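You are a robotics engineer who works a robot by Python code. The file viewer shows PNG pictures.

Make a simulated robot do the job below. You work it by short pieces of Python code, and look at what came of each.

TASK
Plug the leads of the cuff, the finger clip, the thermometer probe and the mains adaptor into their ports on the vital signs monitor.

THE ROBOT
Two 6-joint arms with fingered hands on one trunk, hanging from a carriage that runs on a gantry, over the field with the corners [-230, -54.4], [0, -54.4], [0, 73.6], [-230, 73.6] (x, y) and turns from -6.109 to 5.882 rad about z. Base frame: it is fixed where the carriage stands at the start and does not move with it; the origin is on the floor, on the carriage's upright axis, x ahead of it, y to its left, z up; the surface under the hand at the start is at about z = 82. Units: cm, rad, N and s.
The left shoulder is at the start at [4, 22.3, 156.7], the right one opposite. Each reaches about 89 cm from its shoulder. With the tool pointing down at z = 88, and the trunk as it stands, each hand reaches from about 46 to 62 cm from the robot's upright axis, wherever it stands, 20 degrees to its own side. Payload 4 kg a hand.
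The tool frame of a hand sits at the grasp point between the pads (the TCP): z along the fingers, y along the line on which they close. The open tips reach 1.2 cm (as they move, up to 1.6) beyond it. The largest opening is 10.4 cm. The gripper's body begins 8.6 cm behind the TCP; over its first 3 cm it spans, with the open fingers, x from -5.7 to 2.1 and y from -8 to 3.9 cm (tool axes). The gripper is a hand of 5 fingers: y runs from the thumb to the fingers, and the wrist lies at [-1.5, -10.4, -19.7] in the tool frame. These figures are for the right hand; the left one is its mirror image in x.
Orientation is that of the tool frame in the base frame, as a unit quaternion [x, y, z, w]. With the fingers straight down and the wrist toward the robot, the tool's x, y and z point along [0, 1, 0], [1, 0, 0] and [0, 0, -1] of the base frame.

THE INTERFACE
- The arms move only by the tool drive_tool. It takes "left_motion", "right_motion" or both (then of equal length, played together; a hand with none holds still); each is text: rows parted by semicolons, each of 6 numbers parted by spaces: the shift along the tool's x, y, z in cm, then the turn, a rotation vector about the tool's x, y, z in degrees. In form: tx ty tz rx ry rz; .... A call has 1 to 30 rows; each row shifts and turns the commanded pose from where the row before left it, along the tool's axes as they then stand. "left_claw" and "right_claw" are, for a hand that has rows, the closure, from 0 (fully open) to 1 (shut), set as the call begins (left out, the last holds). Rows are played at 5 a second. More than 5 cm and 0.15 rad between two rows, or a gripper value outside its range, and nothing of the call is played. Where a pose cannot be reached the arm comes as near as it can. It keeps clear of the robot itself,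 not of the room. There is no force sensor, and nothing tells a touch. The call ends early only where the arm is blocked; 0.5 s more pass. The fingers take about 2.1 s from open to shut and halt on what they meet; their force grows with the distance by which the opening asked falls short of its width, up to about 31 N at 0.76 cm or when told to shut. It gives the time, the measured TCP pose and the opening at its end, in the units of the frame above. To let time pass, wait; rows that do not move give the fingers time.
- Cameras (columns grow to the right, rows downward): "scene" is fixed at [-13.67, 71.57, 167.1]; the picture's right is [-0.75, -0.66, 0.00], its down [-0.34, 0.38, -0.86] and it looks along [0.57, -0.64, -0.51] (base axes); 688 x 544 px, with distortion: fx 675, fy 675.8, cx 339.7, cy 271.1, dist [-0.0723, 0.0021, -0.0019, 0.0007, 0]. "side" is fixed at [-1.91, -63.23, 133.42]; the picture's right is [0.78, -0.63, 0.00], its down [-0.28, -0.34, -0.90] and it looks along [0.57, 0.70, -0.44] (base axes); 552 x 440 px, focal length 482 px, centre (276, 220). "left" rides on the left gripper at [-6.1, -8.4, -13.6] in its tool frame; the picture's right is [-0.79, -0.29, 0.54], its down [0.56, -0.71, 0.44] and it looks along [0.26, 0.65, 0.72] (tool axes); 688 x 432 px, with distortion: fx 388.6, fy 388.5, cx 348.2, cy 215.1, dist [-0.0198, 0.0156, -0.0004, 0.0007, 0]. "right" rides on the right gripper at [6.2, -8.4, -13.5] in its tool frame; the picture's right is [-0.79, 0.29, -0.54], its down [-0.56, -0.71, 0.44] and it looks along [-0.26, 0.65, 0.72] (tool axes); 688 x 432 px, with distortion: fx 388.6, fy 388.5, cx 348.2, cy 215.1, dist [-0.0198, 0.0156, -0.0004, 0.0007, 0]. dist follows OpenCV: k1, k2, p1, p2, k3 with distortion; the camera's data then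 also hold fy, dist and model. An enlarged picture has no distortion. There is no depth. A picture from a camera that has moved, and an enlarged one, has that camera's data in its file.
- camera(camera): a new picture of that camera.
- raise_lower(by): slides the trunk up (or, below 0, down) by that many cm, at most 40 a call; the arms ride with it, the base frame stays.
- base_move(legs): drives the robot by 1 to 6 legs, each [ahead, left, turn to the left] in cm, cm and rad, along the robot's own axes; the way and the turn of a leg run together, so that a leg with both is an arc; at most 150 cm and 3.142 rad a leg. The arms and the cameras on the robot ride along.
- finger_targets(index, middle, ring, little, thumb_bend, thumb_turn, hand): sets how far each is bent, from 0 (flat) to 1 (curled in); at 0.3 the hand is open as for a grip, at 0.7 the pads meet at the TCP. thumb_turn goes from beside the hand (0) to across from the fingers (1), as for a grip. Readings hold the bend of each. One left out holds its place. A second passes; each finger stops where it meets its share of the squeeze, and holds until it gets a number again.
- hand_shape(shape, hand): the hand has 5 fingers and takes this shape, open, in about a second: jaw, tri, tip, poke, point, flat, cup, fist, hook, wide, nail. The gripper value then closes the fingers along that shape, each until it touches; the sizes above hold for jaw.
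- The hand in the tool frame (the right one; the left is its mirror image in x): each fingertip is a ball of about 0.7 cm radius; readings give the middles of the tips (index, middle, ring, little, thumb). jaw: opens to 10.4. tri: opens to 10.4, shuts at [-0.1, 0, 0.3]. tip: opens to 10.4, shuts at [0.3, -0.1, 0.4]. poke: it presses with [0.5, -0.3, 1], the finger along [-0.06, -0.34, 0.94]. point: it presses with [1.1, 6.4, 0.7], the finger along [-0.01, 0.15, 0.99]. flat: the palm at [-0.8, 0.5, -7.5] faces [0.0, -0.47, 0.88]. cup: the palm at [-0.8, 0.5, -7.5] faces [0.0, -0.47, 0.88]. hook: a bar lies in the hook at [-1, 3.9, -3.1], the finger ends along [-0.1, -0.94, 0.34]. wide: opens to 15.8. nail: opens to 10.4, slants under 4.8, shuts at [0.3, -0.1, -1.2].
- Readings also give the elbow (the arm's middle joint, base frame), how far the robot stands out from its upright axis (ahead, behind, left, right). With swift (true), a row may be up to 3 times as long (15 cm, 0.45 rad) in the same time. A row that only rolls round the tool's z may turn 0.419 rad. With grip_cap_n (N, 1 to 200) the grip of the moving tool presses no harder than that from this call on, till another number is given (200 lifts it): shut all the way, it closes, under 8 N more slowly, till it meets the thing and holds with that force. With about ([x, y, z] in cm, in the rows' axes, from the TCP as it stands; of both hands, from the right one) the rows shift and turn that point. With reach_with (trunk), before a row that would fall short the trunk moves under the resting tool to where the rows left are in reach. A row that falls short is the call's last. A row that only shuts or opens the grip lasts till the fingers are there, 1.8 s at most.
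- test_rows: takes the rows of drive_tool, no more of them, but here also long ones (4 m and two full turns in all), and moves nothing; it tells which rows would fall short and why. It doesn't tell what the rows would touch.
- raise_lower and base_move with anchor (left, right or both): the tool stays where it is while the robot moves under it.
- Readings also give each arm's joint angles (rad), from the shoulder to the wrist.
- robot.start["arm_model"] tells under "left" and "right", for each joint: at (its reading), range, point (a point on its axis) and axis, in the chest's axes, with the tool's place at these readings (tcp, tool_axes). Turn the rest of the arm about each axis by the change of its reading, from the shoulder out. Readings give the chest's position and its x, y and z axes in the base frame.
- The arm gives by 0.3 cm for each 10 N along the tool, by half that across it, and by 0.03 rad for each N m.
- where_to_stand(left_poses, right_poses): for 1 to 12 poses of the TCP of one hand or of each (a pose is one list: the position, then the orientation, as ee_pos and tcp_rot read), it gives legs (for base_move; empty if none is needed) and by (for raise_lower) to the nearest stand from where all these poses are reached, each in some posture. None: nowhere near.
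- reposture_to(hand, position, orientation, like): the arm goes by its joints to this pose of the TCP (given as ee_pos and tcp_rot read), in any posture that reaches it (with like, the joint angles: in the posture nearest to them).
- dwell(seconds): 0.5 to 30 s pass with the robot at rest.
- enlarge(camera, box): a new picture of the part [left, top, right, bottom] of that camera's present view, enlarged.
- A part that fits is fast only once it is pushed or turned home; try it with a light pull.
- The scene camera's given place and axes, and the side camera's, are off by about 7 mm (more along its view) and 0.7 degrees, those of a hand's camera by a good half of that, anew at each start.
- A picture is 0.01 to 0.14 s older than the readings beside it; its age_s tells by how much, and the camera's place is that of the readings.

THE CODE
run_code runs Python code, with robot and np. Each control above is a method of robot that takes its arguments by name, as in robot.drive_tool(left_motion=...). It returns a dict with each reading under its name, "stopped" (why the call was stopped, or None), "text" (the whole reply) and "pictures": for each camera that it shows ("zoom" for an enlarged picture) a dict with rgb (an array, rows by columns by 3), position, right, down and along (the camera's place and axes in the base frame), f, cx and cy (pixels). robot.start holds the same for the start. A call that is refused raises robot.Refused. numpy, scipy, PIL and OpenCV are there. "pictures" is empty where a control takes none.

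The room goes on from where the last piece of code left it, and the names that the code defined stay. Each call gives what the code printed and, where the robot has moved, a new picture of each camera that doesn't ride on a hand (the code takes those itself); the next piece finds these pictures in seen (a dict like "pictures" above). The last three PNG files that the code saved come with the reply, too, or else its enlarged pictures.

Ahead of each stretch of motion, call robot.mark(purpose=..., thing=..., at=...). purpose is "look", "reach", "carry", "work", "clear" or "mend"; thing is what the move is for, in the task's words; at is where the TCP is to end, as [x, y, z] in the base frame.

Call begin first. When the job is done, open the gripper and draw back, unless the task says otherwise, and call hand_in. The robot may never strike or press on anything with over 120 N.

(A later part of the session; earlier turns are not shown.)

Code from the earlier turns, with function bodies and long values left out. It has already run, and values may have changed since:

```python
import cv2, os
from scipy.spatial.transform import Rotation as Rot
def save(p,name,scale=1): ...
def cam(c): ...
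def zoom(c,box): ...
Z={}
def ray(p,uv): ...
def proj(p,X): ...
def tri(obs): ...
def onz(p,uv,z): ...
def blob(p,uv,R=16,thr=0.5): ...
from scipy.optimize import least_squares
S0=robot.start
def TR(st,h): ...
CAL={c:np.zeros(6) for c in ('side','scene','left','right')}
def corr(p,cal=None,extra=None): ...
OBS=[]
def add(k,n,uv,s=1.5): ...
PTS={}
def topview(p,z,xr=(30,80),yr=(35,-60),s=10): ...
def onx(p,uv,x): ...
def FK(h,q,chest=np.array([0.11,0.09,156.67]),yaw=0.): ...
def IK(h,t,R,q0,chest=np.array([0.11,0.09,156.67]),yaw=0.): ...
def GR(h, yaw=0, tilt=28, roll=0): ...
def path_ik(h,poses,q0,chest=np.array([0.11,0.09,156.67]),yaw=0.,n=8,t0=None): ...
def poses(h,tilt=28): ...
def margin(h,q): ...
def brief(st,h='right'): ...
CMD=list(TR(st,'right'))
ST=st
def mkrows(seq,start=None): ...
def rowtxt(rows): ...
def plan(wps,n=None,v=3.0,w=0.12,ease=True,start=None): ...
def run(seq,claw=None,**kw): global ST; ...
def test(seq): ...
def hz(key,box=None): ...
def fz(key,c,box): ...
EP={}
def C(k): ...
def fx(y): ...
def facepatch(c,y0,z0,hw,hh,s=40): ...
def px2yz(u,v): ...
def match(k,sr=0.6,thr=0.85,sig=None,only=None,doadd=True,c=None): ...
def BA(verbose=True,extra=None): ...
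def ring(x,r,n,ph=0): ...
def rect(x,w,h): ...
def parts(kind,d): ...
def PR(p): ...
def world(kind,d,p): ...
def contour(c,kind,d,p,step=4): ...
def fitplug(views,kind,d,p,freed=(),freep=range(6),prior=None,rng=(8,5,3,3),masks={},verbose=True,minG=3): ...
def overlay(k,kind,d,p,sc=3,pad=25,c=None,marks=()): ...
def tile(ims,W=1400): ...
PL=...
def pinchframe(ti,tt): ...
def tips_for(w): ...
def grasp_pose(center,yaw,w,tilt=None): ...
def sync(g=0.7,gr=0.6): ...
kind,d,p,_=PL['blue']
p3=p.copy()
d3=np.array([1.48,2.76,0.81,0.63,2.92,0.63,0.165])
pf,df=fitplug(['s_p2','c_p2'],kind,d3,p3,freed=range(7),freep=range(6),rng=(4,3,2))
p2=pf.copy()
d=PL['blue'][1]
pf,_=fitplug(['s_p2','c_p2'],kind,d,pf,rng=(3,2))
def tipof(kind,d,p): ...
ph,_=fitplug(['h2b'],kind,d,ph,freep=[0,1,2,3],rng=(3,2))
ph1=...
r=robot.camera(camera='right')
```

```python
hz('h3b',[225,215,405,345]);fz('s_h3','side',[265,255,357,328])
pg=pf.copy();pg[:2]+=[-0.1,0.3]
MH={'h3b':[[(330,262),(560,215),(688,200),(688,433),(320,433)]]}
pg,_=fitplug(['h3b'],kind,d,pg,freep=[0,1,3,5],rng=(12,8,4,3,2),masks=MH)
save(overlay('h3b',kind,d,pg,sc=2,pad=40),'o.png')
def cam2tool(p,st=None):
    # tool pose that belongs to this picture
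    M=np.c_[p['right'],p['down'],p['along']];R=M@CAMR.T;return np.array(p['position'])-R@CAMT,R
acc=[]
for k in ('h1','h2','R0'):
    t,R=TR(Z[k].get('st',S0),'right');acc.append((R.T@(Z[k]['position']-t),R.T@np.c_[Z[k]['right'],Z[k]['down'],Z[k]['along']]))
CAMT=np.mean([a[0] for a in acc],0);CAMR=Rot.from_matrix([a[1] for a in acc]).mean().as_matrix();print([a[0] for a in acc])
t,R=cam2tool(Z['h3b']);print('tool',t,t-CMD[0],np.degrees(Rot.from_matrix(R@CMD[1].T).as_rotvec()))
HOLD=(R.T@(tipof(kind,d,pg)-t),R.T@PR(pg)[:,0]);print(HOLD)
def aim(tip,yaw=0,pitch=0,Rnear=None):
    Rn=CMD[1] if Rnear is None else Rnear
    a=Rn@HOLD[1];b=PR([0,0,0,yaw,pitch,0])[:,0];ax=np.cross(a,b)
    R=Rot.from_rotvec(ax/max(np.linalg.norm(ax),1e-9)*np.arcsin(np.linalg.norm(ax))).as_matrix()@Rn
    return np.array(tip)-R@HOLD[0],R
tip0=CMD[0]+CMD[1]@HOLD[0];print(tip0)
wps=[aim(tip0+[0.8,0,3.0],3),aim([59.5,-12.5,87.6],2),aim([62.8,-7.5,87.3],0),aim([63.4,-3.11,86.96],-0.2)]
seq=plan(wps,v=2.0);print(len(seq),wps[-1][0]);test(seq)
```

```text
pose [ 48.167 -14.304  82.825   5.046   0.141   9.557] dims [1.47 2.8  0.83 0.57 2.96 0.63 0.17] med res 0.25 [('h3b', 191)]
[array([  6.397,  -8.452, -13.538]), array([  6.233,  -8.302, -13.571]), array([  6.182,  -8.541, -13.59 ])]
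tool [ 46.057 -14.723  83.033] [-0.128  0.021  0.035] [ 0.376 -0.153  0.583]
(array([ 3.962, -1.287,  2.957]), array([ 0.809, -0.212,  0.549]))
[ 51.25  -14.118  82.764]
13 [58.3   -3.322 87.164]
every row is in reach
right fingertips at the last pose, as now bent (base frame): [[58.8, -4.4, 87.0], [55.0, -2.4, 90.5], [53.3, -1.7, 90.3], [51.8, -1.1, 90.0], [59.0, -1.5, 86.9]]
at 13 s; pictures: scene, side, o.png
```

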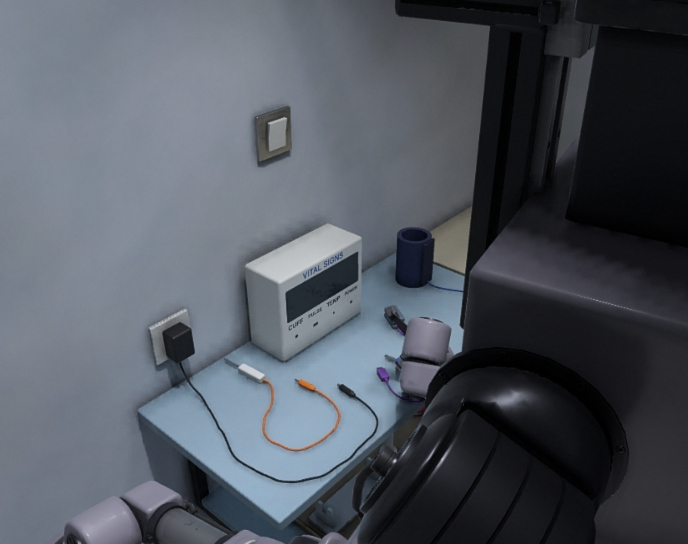

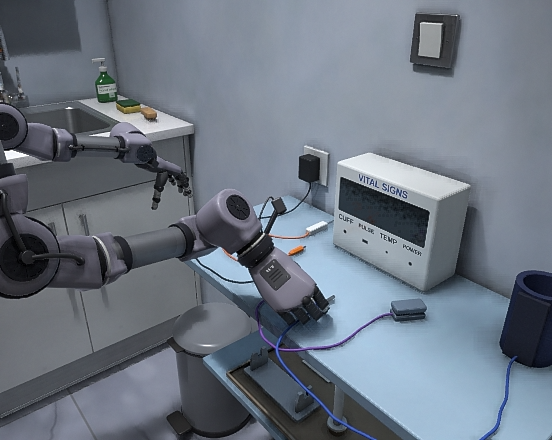

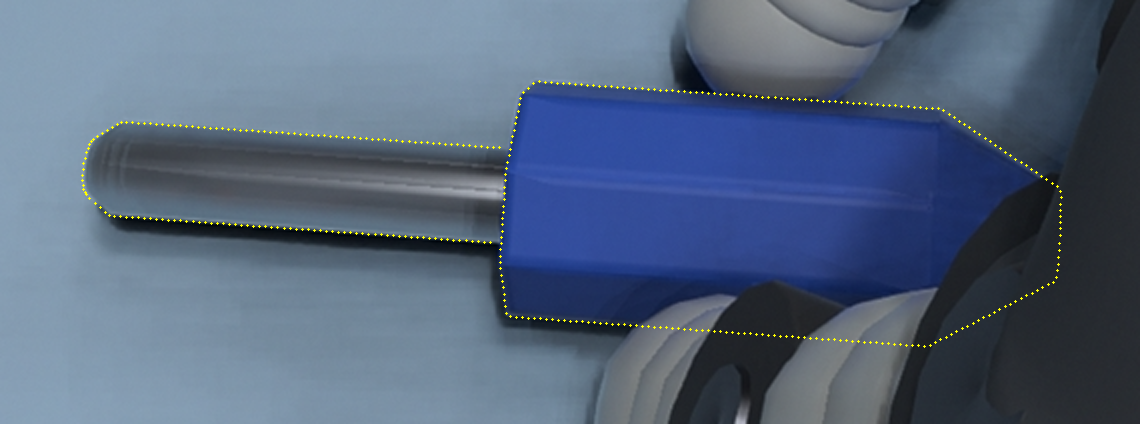

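```python
robot.mark(purpose='carry',thing="the cuff's plug",at=wps[-1][0].round(1).tolist())
st=run(seq)
def look(tag,hbox=[130,200,400,370],sbox=[290,205,382,278]):
    hz('h'+tag);hz('h'+tag+'a',[0,120,330,400]);hz('h'+tag+'b',hbox);fz('s'+tag,'side',sbox)
look('4')
save(Z['h4'],'r.png',1.3);save(tile([Z['h4b']['rgb'],cv2.resize(Z['s4']['rgb'],None,fx=1.25,fy=1.25)]),'o.png')
```

```text
t 16.4 stopped None pos [58.24, -3.17, 87.06] q [0.951, -0.115, 0.286, -0.009] w 0.91 tips [0.59, 0.81, 0.39] [-0.03, -1.5, 0.25] bend [0.7, 1.0, 1.0, 1.0, 0.64, 1.0] j [0.26, 0.044, 0.0, 1.244, -0.717, -1.333, 2.311] chest [-2.71, 27.35, 136.77]
  read-cmd [-0.06   0.152 -0.104] [-0.12   0.146  0.106]
at 16 s; pictures: scene, side, r.png, o.png
```

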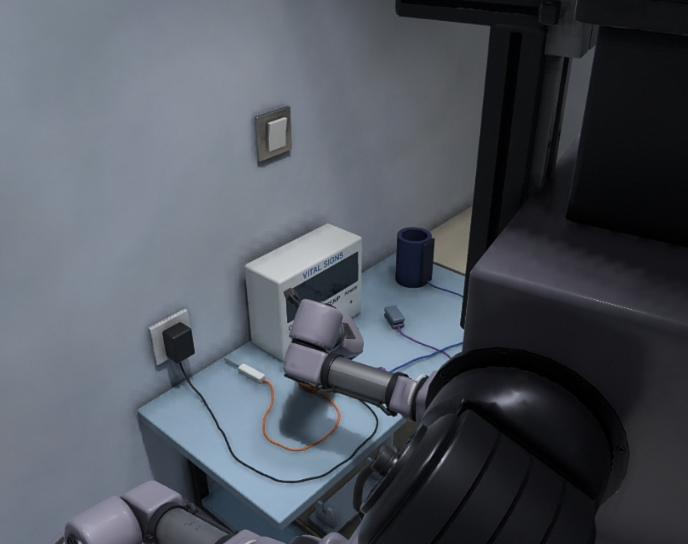

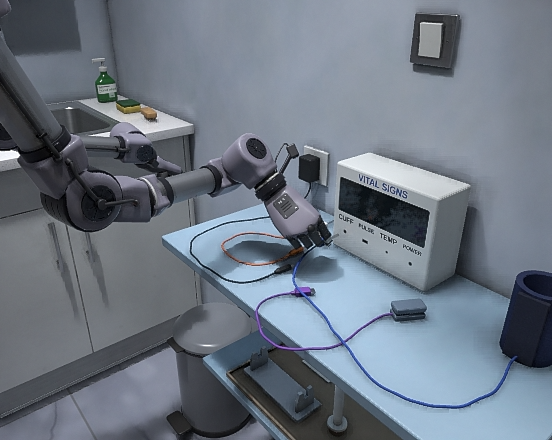

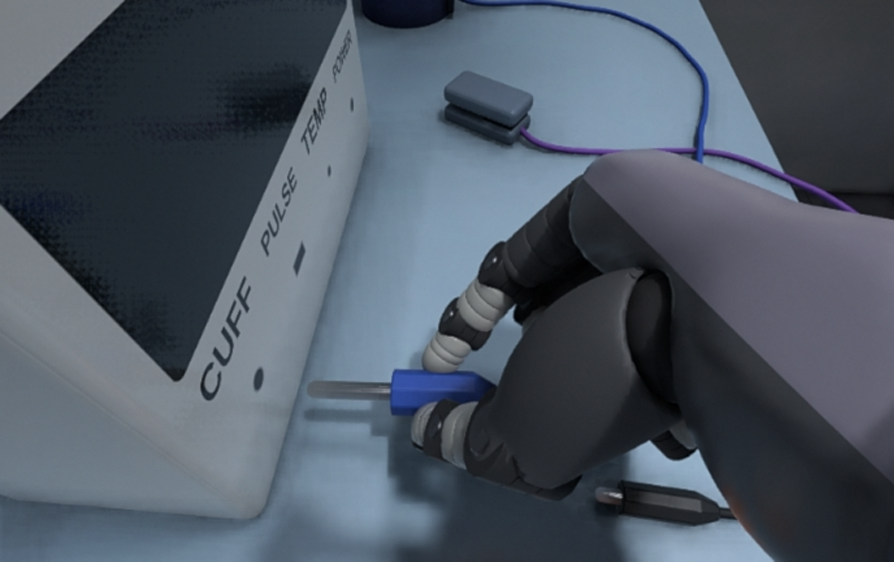

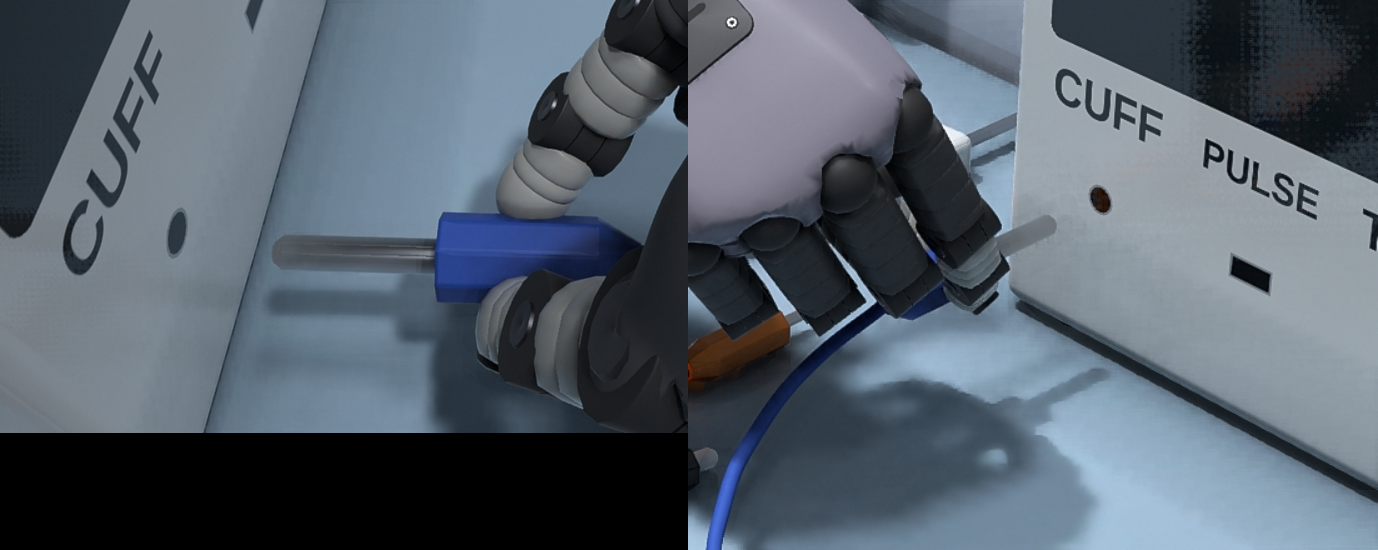

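```python
def facepose(keys,sr=0.5,thr=0.8,verbose=True):
    # refine this stop's hand-camera pose on the monitor's face
    pose=Z[keys[0]]['pose'];EP.setdefault(pose,np.zeros(6))
    base=Z[keys[0]]
    for it in range(2):
        ms={k:match(k,sr=sr if it==0 else 0.25,thr=thr,doadd=False) if it==1 or True else None for k in keys}
        def res(e):
            out=[e/np.r_[[.12]*3,[.003]*3]]
            for k,m in ms.items():
                if m:
                    cc=dict(CAL);cc['right']=CAL['right']+e
                    out.append(((np.atleast_2d(proj(corr(Z[k],cc),np.array([PTS[n] for n in m])))-np.array(list(m.values())))/(0.0006*Z[k]['f'])).ravel())
            return np.concatenate(out)
        s=least_squares(res,EP[pose],loss='soft_l1',f_scale=1.5);EP[pose]=s.x
    print('pose corr',s.x[:3],np.degrees(s.x[3:]),'rms',np.sqrt(np.mean(s.fun[6:]**2)).round(2),'max',np.abs(s.fun[6:]).max().round(2))
    return ms
print([Z[k]['position'] for k in('h4','h4a','h4b')])
ms=facepose(['h4a','h4b'])
print(match('s4',doadd=False),{n:proj(C('s4'),PTS[n]) for n in('cuff','pulse')})
t,R=cam2tool(Z['h4b']);tp=t+R@HOLD[0];a=R@HOLD[1]
p4=np.r_[tp-a*d[4],np.degrees(np.arctan2(a[1],a[0])),-np.degrees(np.arcsin(a[2])),8]
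print(p4)
save(tile([overlay('h4b',kind,d,p4,sc=2,pad=40,marks=[PTS['cuff']]),overlay('s4',kind,d,p4,sc=3,pad=30,marks=[PTS['cuff']])]),'o.png')
```

```text
[array([ 57.78,   4.1 , 102.37]), array([ 57.78,   4.1 , 102.37]), array([ 57.78,   4.1 , 102.37])]
h4a matched ['cuff', 'pulse', 'tCU', 'tFF', 'tPU', 'cBL']
h4b matched ['cuff', 'tCU', 'tFF']
h4a matched ['cuff', 'pulse', 'tCU', 'tFF', 'tPU', 'cBL']
h4b matched ['cuff', 'tCU', 'tFF']
pose corr [-0.096 -0.056 -0.08 ] [-0.101  0.036  0.021] rms 0.31 max 0.66
s4 matched ['cuff', 'pulse', 'tCU', 'tFF', 'tPU', 'tSE', 'cBL']
{'cuff': array([329.535, 159.531]), 'pulse': array([449.334, 218.939]), 'tCU': array([312.485,  74.593]), 'tFF': array([359.599,  96.659]), 'tPU': array([430.234, 129.719]), 'tSE': array([486.442, 156.043]), 'cBL': array([293.267,  23.771])} {'cuff': array([329.37, 159.44]), 'pulse': array([449.259, 218.849])}
[60.431 -3.154 86.722 -0.144  0.197  8.   ]
at 16 s; pictures: o.png
```

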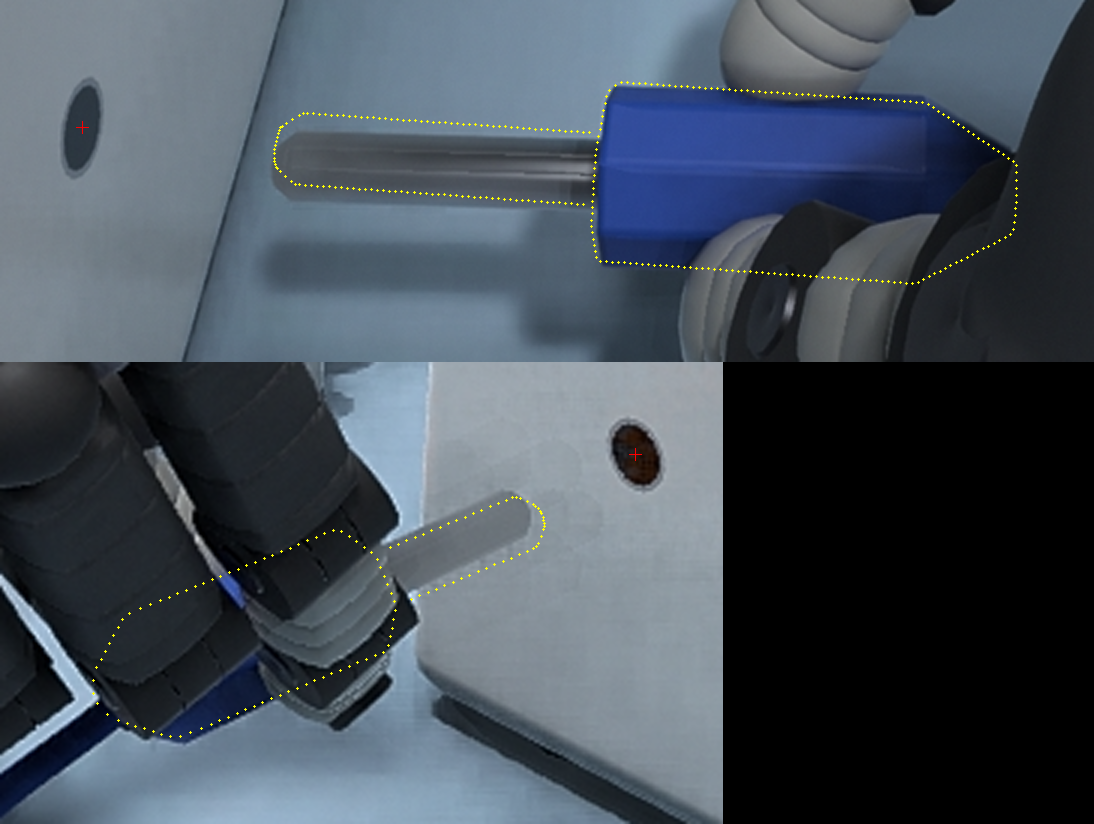

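```python
hz('h4c',[215,255,365,345])
MH={'h4b':[[(470,280),(530,262),(600,275),(640,235),(688,200),(688,433),(465,433)]],
    's4':[[(0,0),(252,0),(252,232),(240,262),(150,262),(0,262)]]}
def thumbmask(k):
    # the thumb's outline in the full hand picture, carried into a zoom
    full=np.array([(312,330),(318,314),(335,306),(345,304),(362,308),(372,298),(385,285),(460,285),(460,432),(305,432)],float)
    p0=Z['h4'];p=Z[k]
    xy=cv2.undistortPoints(full[None],np.array([[p0['f'],0,p0['cx']],[0,p0['fy'],p0['cy']],[0,0,1.]]),np.array(p0['dist']))[0].reshape(-1,2) if False else cv2.undistortPoints(full.reshape(-1,1,2),np.array([[p0['f'],0,p0['cx']],[0,p0['fy'],p0['cy']],[0,0,1.]]),np.array(p0['dist'])).reshape(-1,2)
    return [(xy*p['f']+[p['cx'],p['cy']]).tolist()]
MH['h4c']=thumbmask('h4c')
pp=p4.copy();pp[1]+=0.06;pp[3]+=1.5
pp,_=fitplug(['h4c','s4'],kind,d,pp,rng=(10,6,4,3,2),masks=MH)
print('tip-port',tipof(kind,d,pp)-PTS['cuff'])
save(tile([overlay('h4c',kind,d,pp,sc=2,pad=40),overlay('s4',kind,d,pp,sc=3,pad=30,marks=[PTS['cuff']])]),'o.png')
```

```text
pose [60.415 -3.102 86.708  2.555 -0.385  2.723] dims [1.47 2.8  0.83 0.57 2.96 0.63 0.17] med res 0.31 [('h4c', 271), ('s4', 37)]
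tip-port [-1.755  0.138 -0.23 ]
at 16 s; pictures: o.png
```

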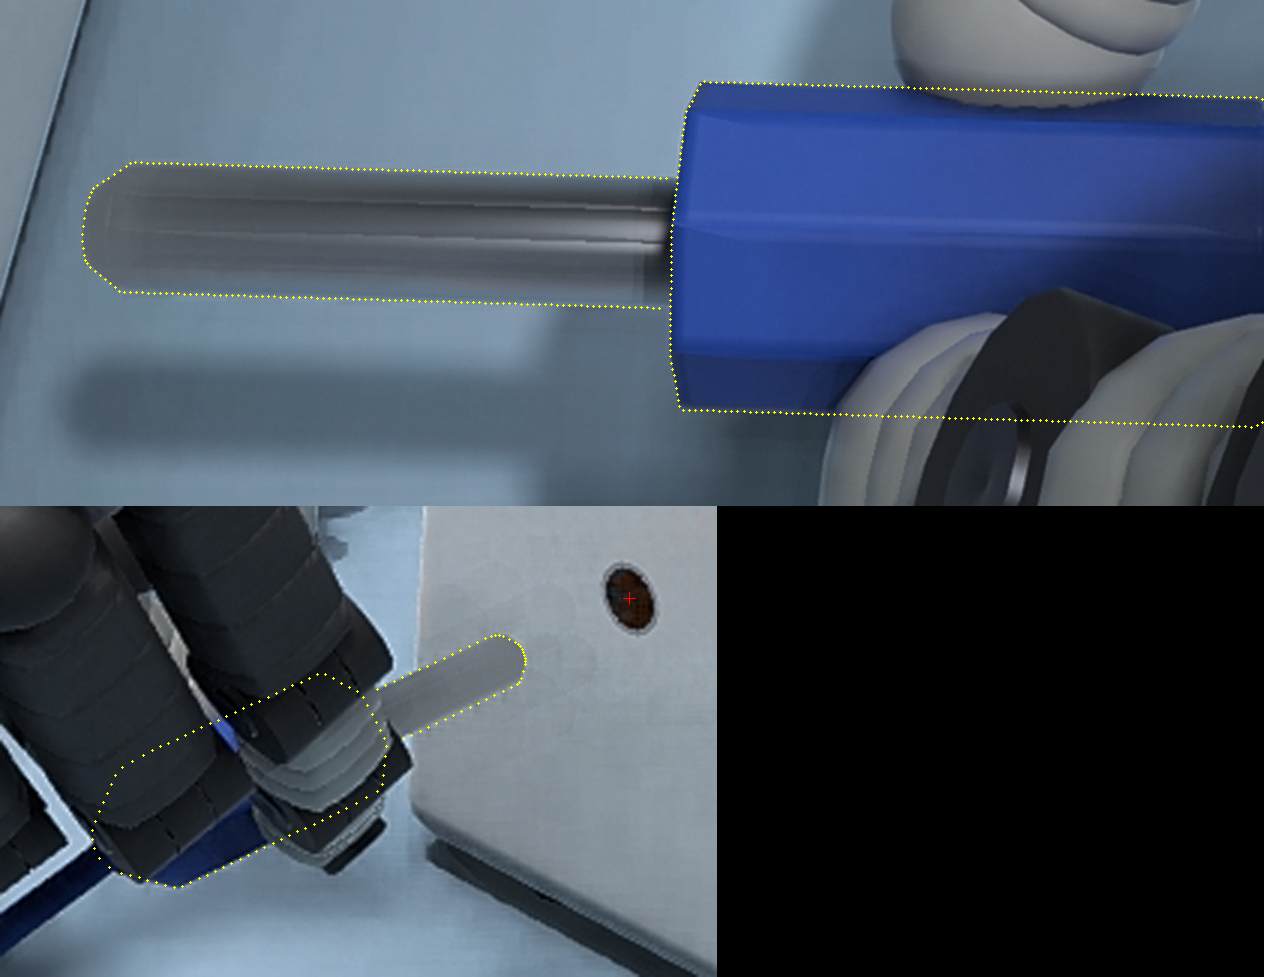

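```python
def sethold(kind,d,pp):
    global HOLD
    HOLD=(CMD[1].T@(tipof(kind,d,pp)-CMD[0]),CMD[1].T@PR(pp)[:,0])
def predict(kind,d,roll=0):
    tp=CMD[0]+CMD[1]@HOLD[0];a=CMD[1]@HOLD[1];L=d[4] if kind=='round' else d[3]
    return np.r_[tp-a*L,np.degrees(np.arctan2(a[1],a[0])),-np.degrees(np.arcsin(a[2])),roll]
sethold(kind,d,pp)
YAW=-0.2
w=aim(PTS['cuff']+[-0.3,0,0],YAW)
robot.mark(purpose='carry',thing="the cuff's plug",at=w[0].round(1).tolist())
st=run(plan([w],n=4))
def look(tag,sbox=[290,205,382,278],cbox=[215,255,365,345]):
    hz('h'+tag+'a',[60,60,400,400]);hz('h'+tag+'b',[130,200,400,370]);hz('h'+tag+'c',cbox);fz('s'+tag,'side',sbox)
look('5')
ms=facepose(['h5a','h5b'])
def sidemask(k,dx=0,dy=0):
    # the hand's outline in the side view, from its place in s4
    sh=proj(C(k),Z[k]['st']['right_ee_pos'])-proj(C('s4'),Z['s4']['st']['right_ee_pos'])+[dx,dy]
    return [(np.array([(-300,-300),(190,60),(254,180),(250,200),(262,218),(250,252),(215,262),(170,290),(-300,300)])+sh).tolist()]
pq=predict(kind,d,pp[5]);MH={'h5c':thumbmask('h5c'),'s5':sidemask('s5')}
pp,_=fitplug(['h5c','s5'],kind,d,pq,rng=(14,8,4,3,2),masks=MH)
print('tip-port',tipof(kind,d,pp)-PTS['cuff'])
save(tile([overlay('h5b',kind,d,pp,sc=2,pad=60,marks=[PTS['cuff']]),overlay('s5',kind,d,pp,sc=3,pad=30,marks=[PTS['cuff']])]),'o.png')
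```

```text
t 17.8 stopped None pos [59.84, -3.02, 87.33] q [0.949, -0.136, 0.286, -0.004] w 0.92 tips [0.59, 0.81, 0.39] [0.18, -1.55, 0.24] bend [0.7, 1.0, 1.0, 1.0, 0.64, 1.0] j [0.321, 0.037, 0.0, 1.166, -0.731, -1.351, 2.353] chest [-2.71, 27.36, 136.77]
  read-cmd [ 0.094  0.196 -0.099] [ 0.023 -0.216  0.383]
h5a matched ['cuff', 'pulse', 'temp', 'power', 'tCU', 'tFF', 'tPU', 'tSE', 'tTE', 'tMP', 'cBL']
h5b matched ['cuff', 'tCU', 'tFF', 'cBL']
h5a matched ['cuff', 'pulse', 'temp', 'power', 'tCU', 'tFF', 'tPU', 'tSE', 'tTE', 'tMP', 'cBL']
h5b matched ['cuff', 'tCU', 'tFF', 'cBL']
pose corr [-0.033 -0.092 -0.057] [-0.172  0.017  0.026] rms 0.56 max 1.83
pose [61.863 -3.016 87.04  -5.807 -0.907  8.783] dims [1.47 2.8  0.83 0.57 2.96 0.63 0.17] med res 0.35 [('h5c', 263), ('s5', 37)]
tip-port [-0.32  -0.207  0.128]
at 18 s; pictures: scene, side, o.png
```

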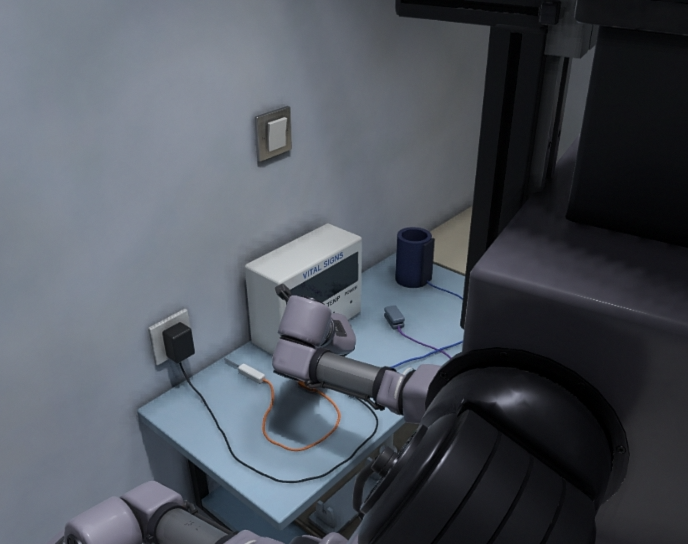

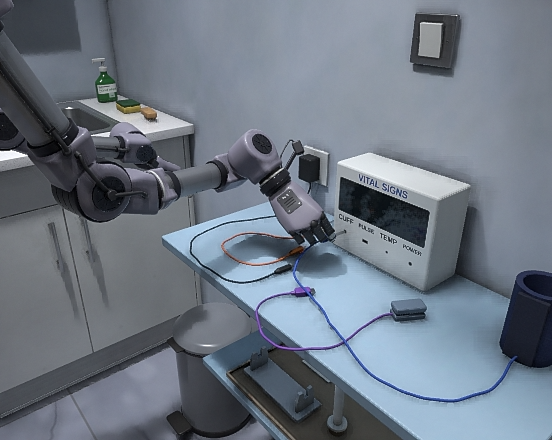

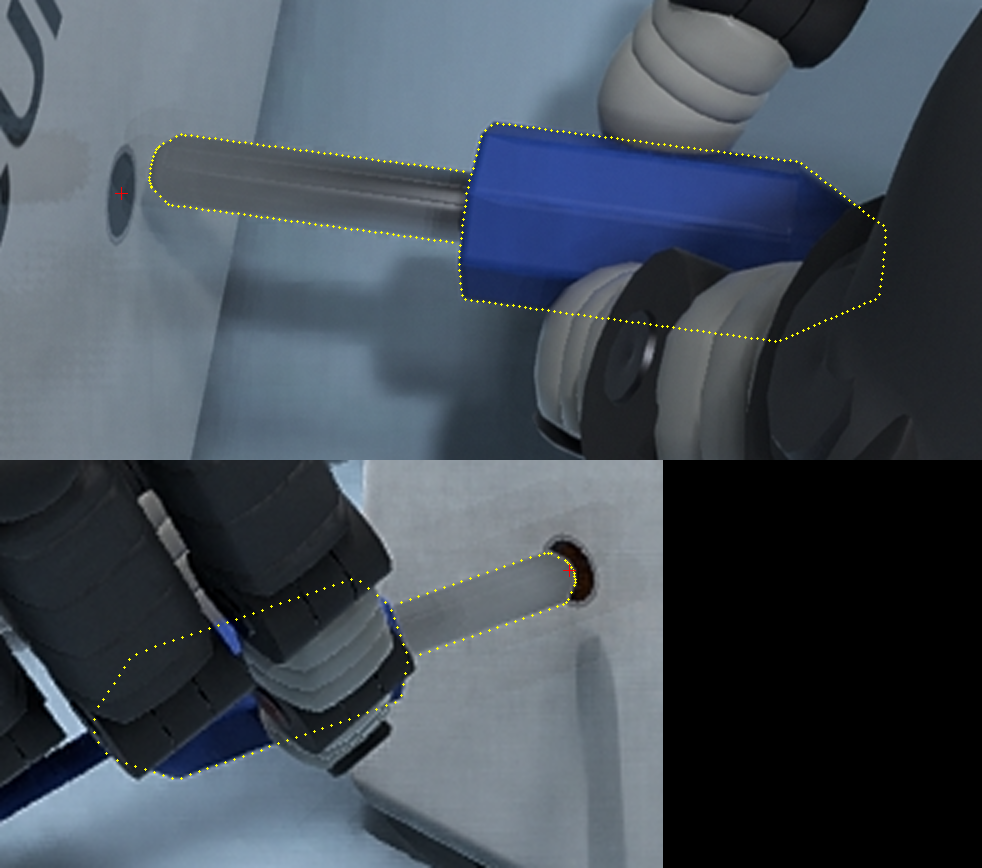

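```python
look('6')
ms=facepose(['h6a','h6b'])
MH={'h6c':thumbmask('h6c'),'s6':sidemask('s6')}
pp,_=fitplug(['h6c','s6'],kind,d,pp,rng=(14,8,4,3,2),masks=MH)
print('tip-port',tipof(kind,d,pp)-PTS['cuff'])
print(ST['text'])
print(open('now.json').read()[:1500])
```

```text
h6a matched ['cuff', 'pulse', 'temp', 'power', 'tCU', 'tFF', 'tPU', 'tSE', 'tTE', 'tMP', 'cBL']
h6b matched ['cuff', 'tCU', 'tFF', 'cBL']
h6a matched ['cuff', 'pulse', 'temp', 'power', 'tCU', 'tFF', 'tPU', 'tSE', 'tTE', 'tMP', 'cBL']
h6b matched ['cuff', 'tCU', 'tFF', 'cBL']
pose corr [-0.032 -0.09  -0.056] [-0.168  0.013  0.029] rms 0.5 max 1.43
pose [61.863 -3.016 87.041 -5.794 -0.911  9.116] dims [1.47 2.8  0.83 0.57 2.96 0.63 0.17] med res 0.37 [('h6c', 263), ('s6', 37)]
tip-port [-0.32  -0.206  0.129]
clock: 17.8
left_ee_pos: [53.99, 52.84, 78.06]
left_tcp_rot: [0.634, 0.773, 0.0, 0.001]
left_grip_width: 10.35
left_shape: jaw
left_bend: [0.3, 0.3, 0.3, 0.3, 0.3, 0.98]
left_fingertips: [[-1.15, 5.82, 0.37], [1.04, 5.85, 0.33], [3.15, 5.94, -0.06], [5.53, 5.54, -1.7], [0.08, -5.91, 0.21]]
left_joint angles: [0.415, -0.232, 0.0, 0.892, -0.36, -0.688, 0.23]
left_elbow: [14.38, 45.26, 107.66]
right_ee_pos: [59.84, -3.02, 87.33]
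right_tcp_rot: [0.949, -0.136, 0.286, -0.004]
right_grip_width: 0.92
right_shape: tip
right_bend: [0.7, 1.0, 1.0, 1.0, 0.64, 1.0]
right_fingertips: [[0.59, 0.81, 0.39], [-0.97, -0.28, -5.92], [-2.76, -0.39, -6.62], [-4.32, -0.7, -7.13], [0.18, -1.55, 0.24]]
right_joint angles: [0.321, 0.037, 0.0, 1.166, -0.731, -1.351, 2.353]
right_elbow: [19.33, 7.76, 105.11]
right joints allow a turn about the tool's z of: [0.873, -1.745]
trunk travel left (down, up): [-54.0, 26.0]
robot x, y, heading: [-2.85, 27.22, 0.199]
stands out: [68.3, 9.4, 29.0, 45.3]
chest position: [-2.71, 27.36, 136.77]
chest axes: [[0.9806, 0.196, 0.0], [-0.196, 0.9806, 0.0], [0.0, 0.0, 1.0]]
{"scene": "pics/070_scene", "side": "pics/070_side"}
at 18 s; pictures: 072_zoom.png, 073_zoom.png, 074_zoom.png
```

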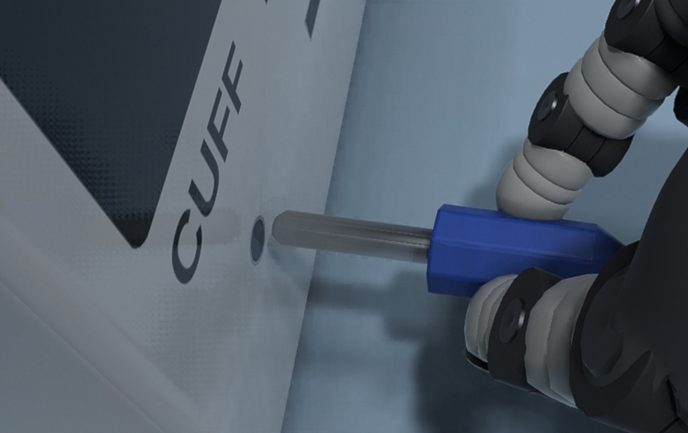

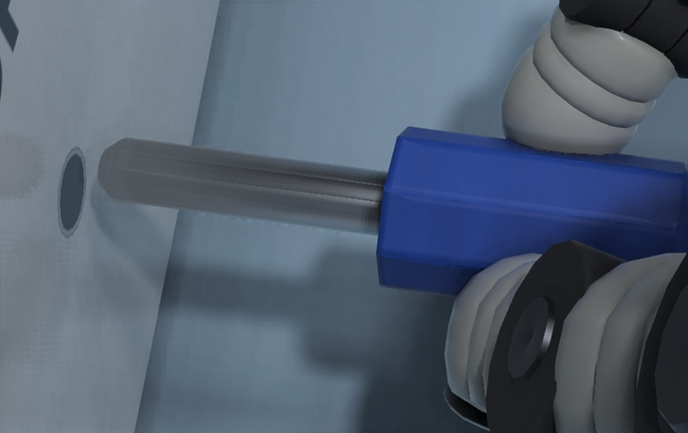

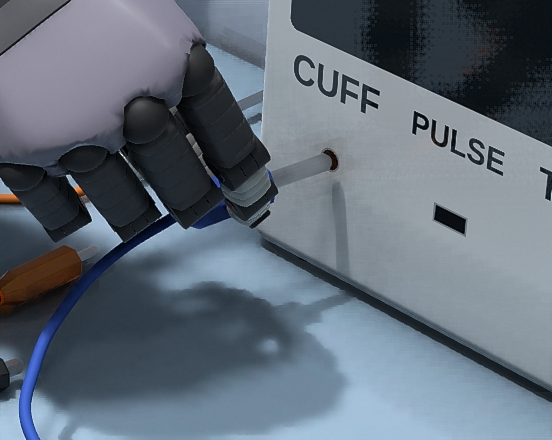

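```python
sethold(kind,d,pp)
w=aim(PTS['cuff']+[-0.2,0,0],YAW)
st=run(plan([w],n=3))
def measure(tag,port,kind,d,roll,sbox=[290,205,382,278],cbox=[215,255,365,345],rng=(16,8,4,3,2),init=None,dx=0,dy=0,prior=None,freep=range(6),dolook=True):
    global MH
    if dolook: look(tag,sbox,cbox)
    import io,contextlib
    with contextlib.redirect_stdout(io.StringIO()) as f: ms=facepose(['h'+tag+'a','h'+tag+'b'])
    print({k:len(v) for k,v in ms.items()},f.getvalue().strip().split('\n')[-1])
    pq=predict(kind,d,roll) if init is None else init
    MH={'h'+tag+'c':thumbmask('h'+tag+'c'),'s'+tag:sidemask('s'+tag,dx,dy)}
    pp,_=fitplug(['h'+tag+'c','s'+tag],kind,d,pq,rng=rng,masks=MH,prior=prior,freep=freep)
    print('tip-port',tipof(kind,d,pp)-PTS[port])
    save(tile([overlay('h'+tag+'b',kind,d,pp,sc=2,pad=60,marks=[PTS[port]]),overlay('s'+tag,kind,d,pp,sc=3,pad=30,marks=[PTS[port]])]),'o.png')
    return pp
pp=measure('7','cuff',kind,d,pp[5])
```

```text
t 18.8 stopped None pos [59.95, -3.41, 87.36] q [0.957, -0.091, 0.275, -0.016] w 0.92 tips [0.59, 0.81, 0.39] [0.18, -1.55, 0.24] bend [0.7, 1.0, 1.0, 1.0, 0.64, 1.0] j [0.298, 0.058, 0.0, 1.204, -0.691, -1.309, 2.253] chest [-2.7, 27.35, 136.77]
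  read-cmd [ 0.064  0.094 -0.02 ] [0.028 0.125 0.204]
{'h7a': 11, 'h7b': 4} pose corr [-0.091 -0.133  0.077] [-0.032  0.014  0.061] rms 0.41 max 1.09
pose [62.05  -3.164 86.936 -0.532  0.325 10.246] dims [1.47 2.8  0.83 0.57 2.96 0.63 0.17] med res 0.48 [('h7c', 265), ('s7', 33)]
tip-port [-0.117 -0.083 -0.039]
at 19 s; pictures: scene, side, o.png
```

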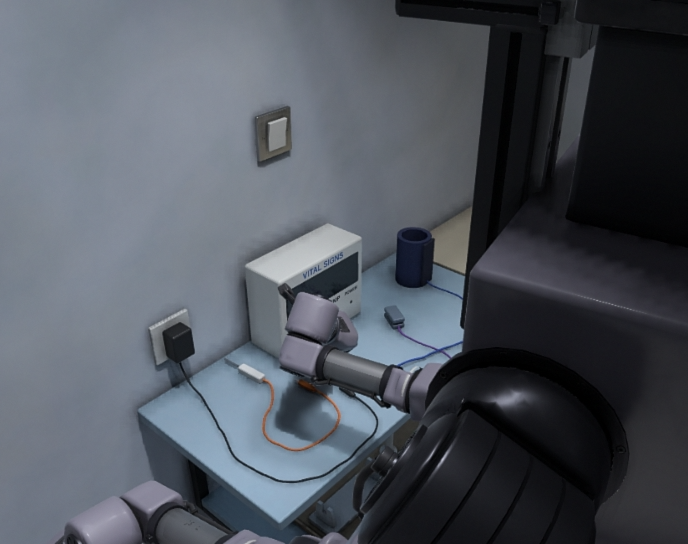

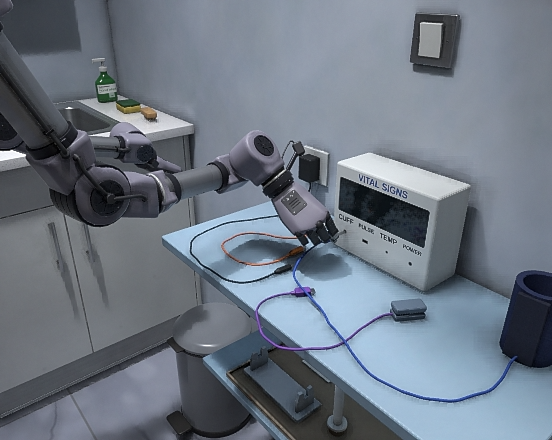

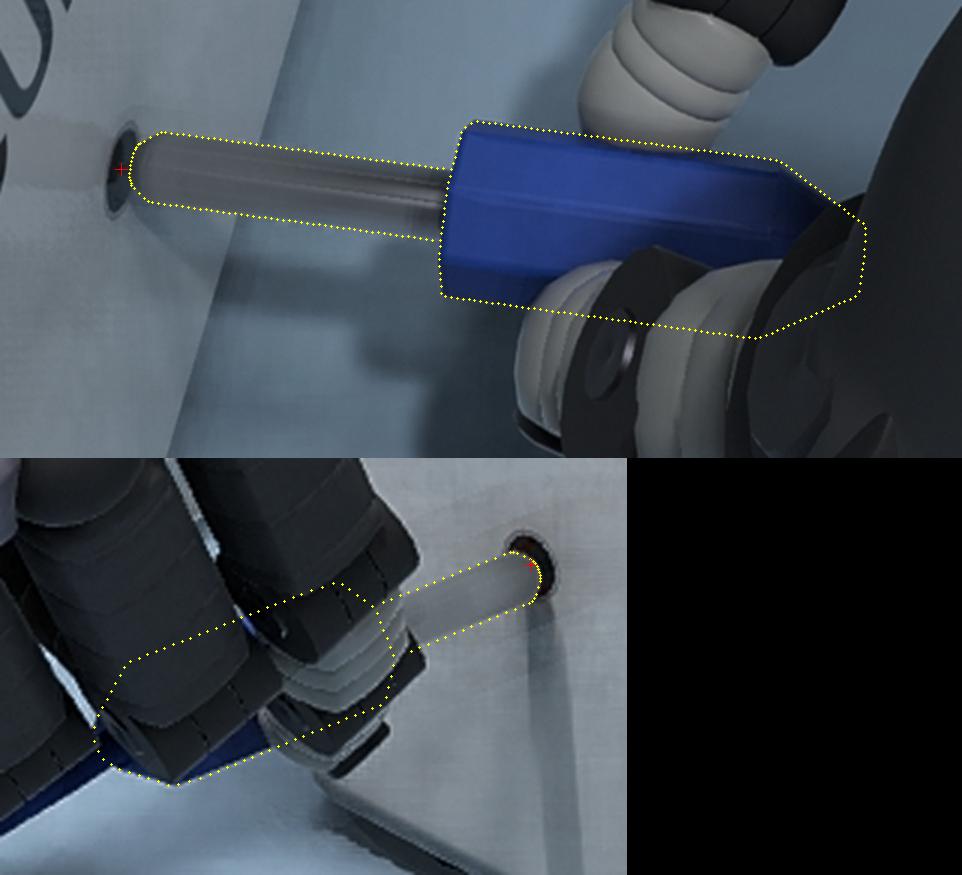

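```python
sethold(kind,d,pp)
ax=PR([0,0,0,YAW,0,0])[:,0]
seq=[aim(PTS['cuff']+ax*s,YAW) for s in(-0.05,0.15,0.4,0.7,1.0)]
robot.mark(purpose='work',thing="the cuff's plug",at=aim(PTS['cuff']+ax*3.1,YAW)[0].round(1).tolist())
st=run(seq)
look('8')
save(tile([cv2.resize(Z['h8b']['rgb'],None,fx=1.2,fy=1.2),cv2.resize(Z['s8']['rgb'],None,fx=1.0,fy=1.0)]),'o.png')
```

```text
t 20.0 stopped None pos [60.87, -3.26, 87.34] q [0.957, -0.087, 0.276, -0.017] w 0.92 tips [0.59, 0.81, 0.39] [0.1, -1.62, 0.26] bend [0.7, 1.0, 1.0, 1.0, 0.64, 1.0] j [0.328, 0.061, 0.0, 1.164, -0.688, -1.292, 2.253] chest [-2.71, 27.35, 136.77]
  read-cmd [-0.133  0.194 -0.05 ] [-0.001  0.323  0.34 ]
at 20 s; pictures: scene, side, o.png
```

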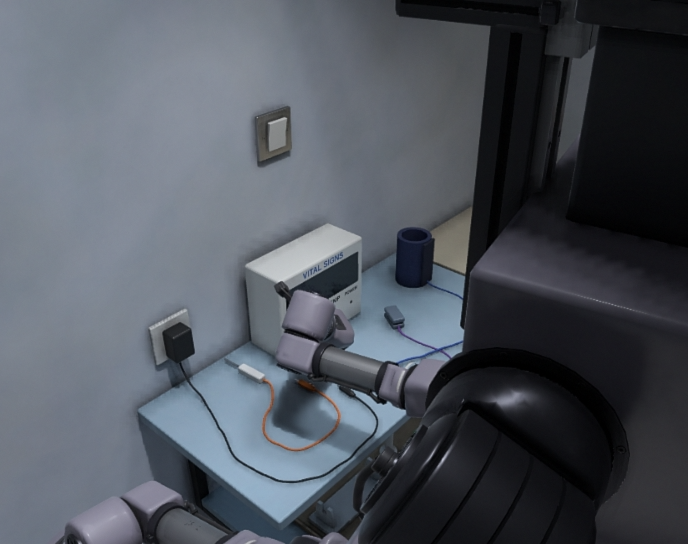

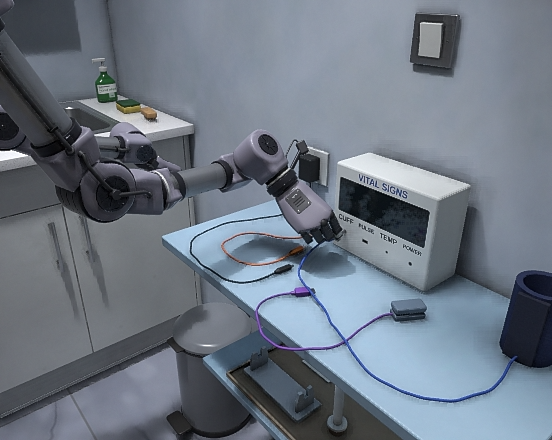

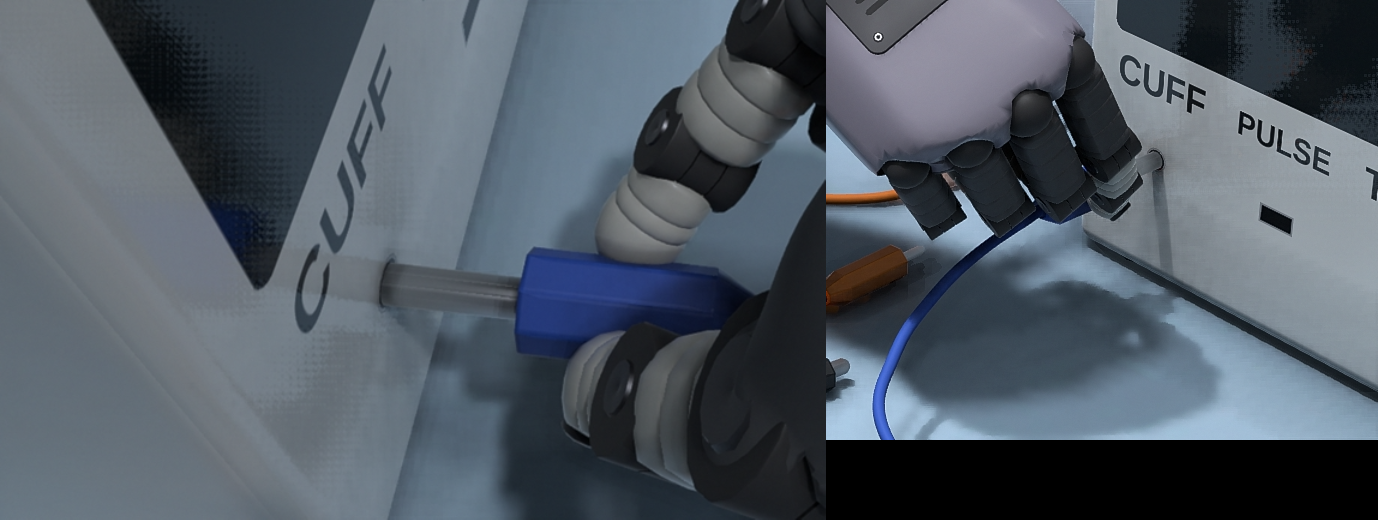

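```python
import io,contextlib
def inport(tag,port,kind,d,roll,init=None,rng=(16,8,4,3,2),dolook=True,sbox=[290,205,382,278],face=True):
    if dolook: look(tag,sbox)
    with contextlib.redirect_stdout(io.StringIO()) as f: ms=facepose(['h'+tag+'a','h'+tag+'b'],thr=0.75)
    print({k:len(v) for k,v in ms.items()},f.getvalue().strip().split('\n')[-1])
    k='h'+tag+'c';u=proj(C(k),PTS[port]+[-0.15,0,0])
    pq=predict(kind,d,roll) if init is None else init
    def prior(p,dd):
        a=PR(p)[:,0];X=p[:3]+a*(PTS[port][0]-p[0])/a[0];return np.r_[(X-PTS[port])[1:]/0.01,p[4]/1.0]
    m=thumbmask(k)+[[(-50,-50),(u[0]+u[1]*0.2+5,-50),(u[0]-(480-u[1])*0.2+5,480),(-50,480)]]
    pp,_=fitplug([k],kind,d,pq,rng=rng,masks={k:m},prior=prior)
    print('gap body-face %.3f'%(PTS[port][0]-pp[0]),'pred gap %.3f'%(PTS[port][0]-predict(kind,d)[0]))
    sm=match('s'+tag,doadd=False,sr=0.8);print('monitor shift px',np.mean([uv-proj(C('s'+tag),PTS[n]) for n,uv in sm.items()],0) if sm else None)
    save(tile([overlay(k,kind,d,pp,sc=1.6,pad=60,marks=[PTS[port]]),overlay('s'+tag,kind,d,pp,sc=3,pad=30,marks=[PTS[port]])]),'o.png')
    return pp
pi=inport('8','cuff',kind,d,pp[5],dolook=False)
```

```text
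{'h8a': 11, 'h8b': 4} pose corr [-0.115  0.022 -0.017] [ 0.04   0.018 -0.093] rms 0.4 max 0.97
pose [63.033 -3.159 86.908  1.365 -0.15   8.604] dims [1.47 2.8  0.83 0.57 2.96 0.63 0.17] med res 0.48 [('h8c', 201)]
gap body-face 2.094 pred gap 1.960
s8 matched ['pulse', 'tCU', 'tFF', 'tPU', 'tSE', 'cBL']
monitor shift px [0.133 0.1  ]
at 20 s; pictures: o.png
```

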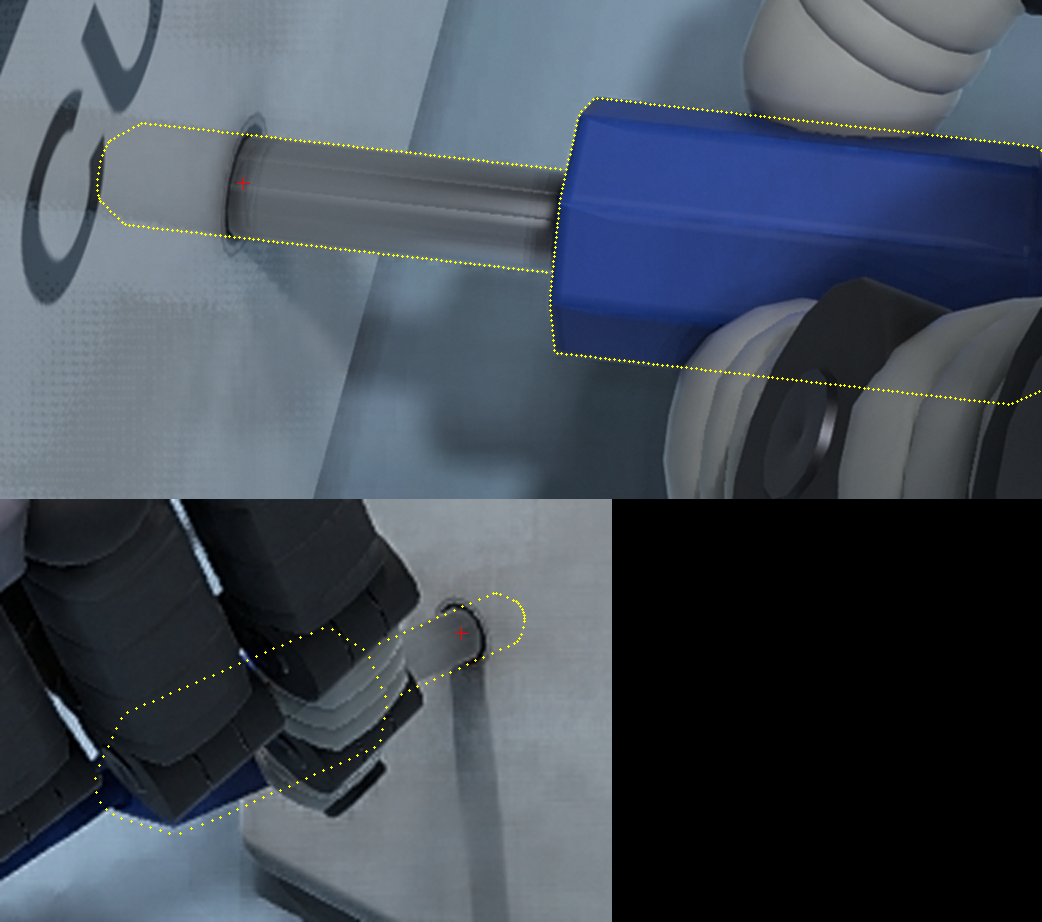

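```python
t0,R0_=CMD[0].copy(),CMD[1].copy()
seq=[(t0+ax*s+[0,0.05*min(1,s),0.03*min(1,s)],R0_) for s in(0.35,0.75,1.15,1.55,1.9,2.15,2.35)]
st=run(seq)
pi=inport('9','cuff',kind,d,pi[5],init=np.r_[PTS['cuff']-[0.1,0,0],0,0,pi[5]])
```

```text
t 21.9 stopped None pos [62.62, -3.38, 87.35] q [0.957, -0.091, 0.274, -0.015] w 0.74 tips [0.61, 0.78, 0.29] [-0.63, -1.31, 0.19] bend [0.71, 1.0, 1.0, 1.0, 0.64, 1.0] j [0.394, 0.065, 0.0, 1.073, -0.693, -1.276, 2.269] chest [-2.86, 27.34, 136.86]
  read-cmd [-0.733  0.032 -0.07 ] [-0.072  0.571 -0.158]
{'h9a': 8, 'h9b': 3} pose corr [-0.075 -0.045  0.046] [-0.005  0.064  0.062] rms 0.41 max 0.93
pose [64.703 -3.118 86.962 -1.068  0.001 28.988] dims [1.47 2.8  0.83 0.57 2.96 0.63 0.17] med res 0.31 [('h9c', 26)]
gap body-face 0.424 pred gap -0.390
s9 matched ['pulse', 'tFF', 'tPU', 'tSE']
monitor shift px [0.126 0.028]
at 22 s; pictures: scene, side, o.png
```

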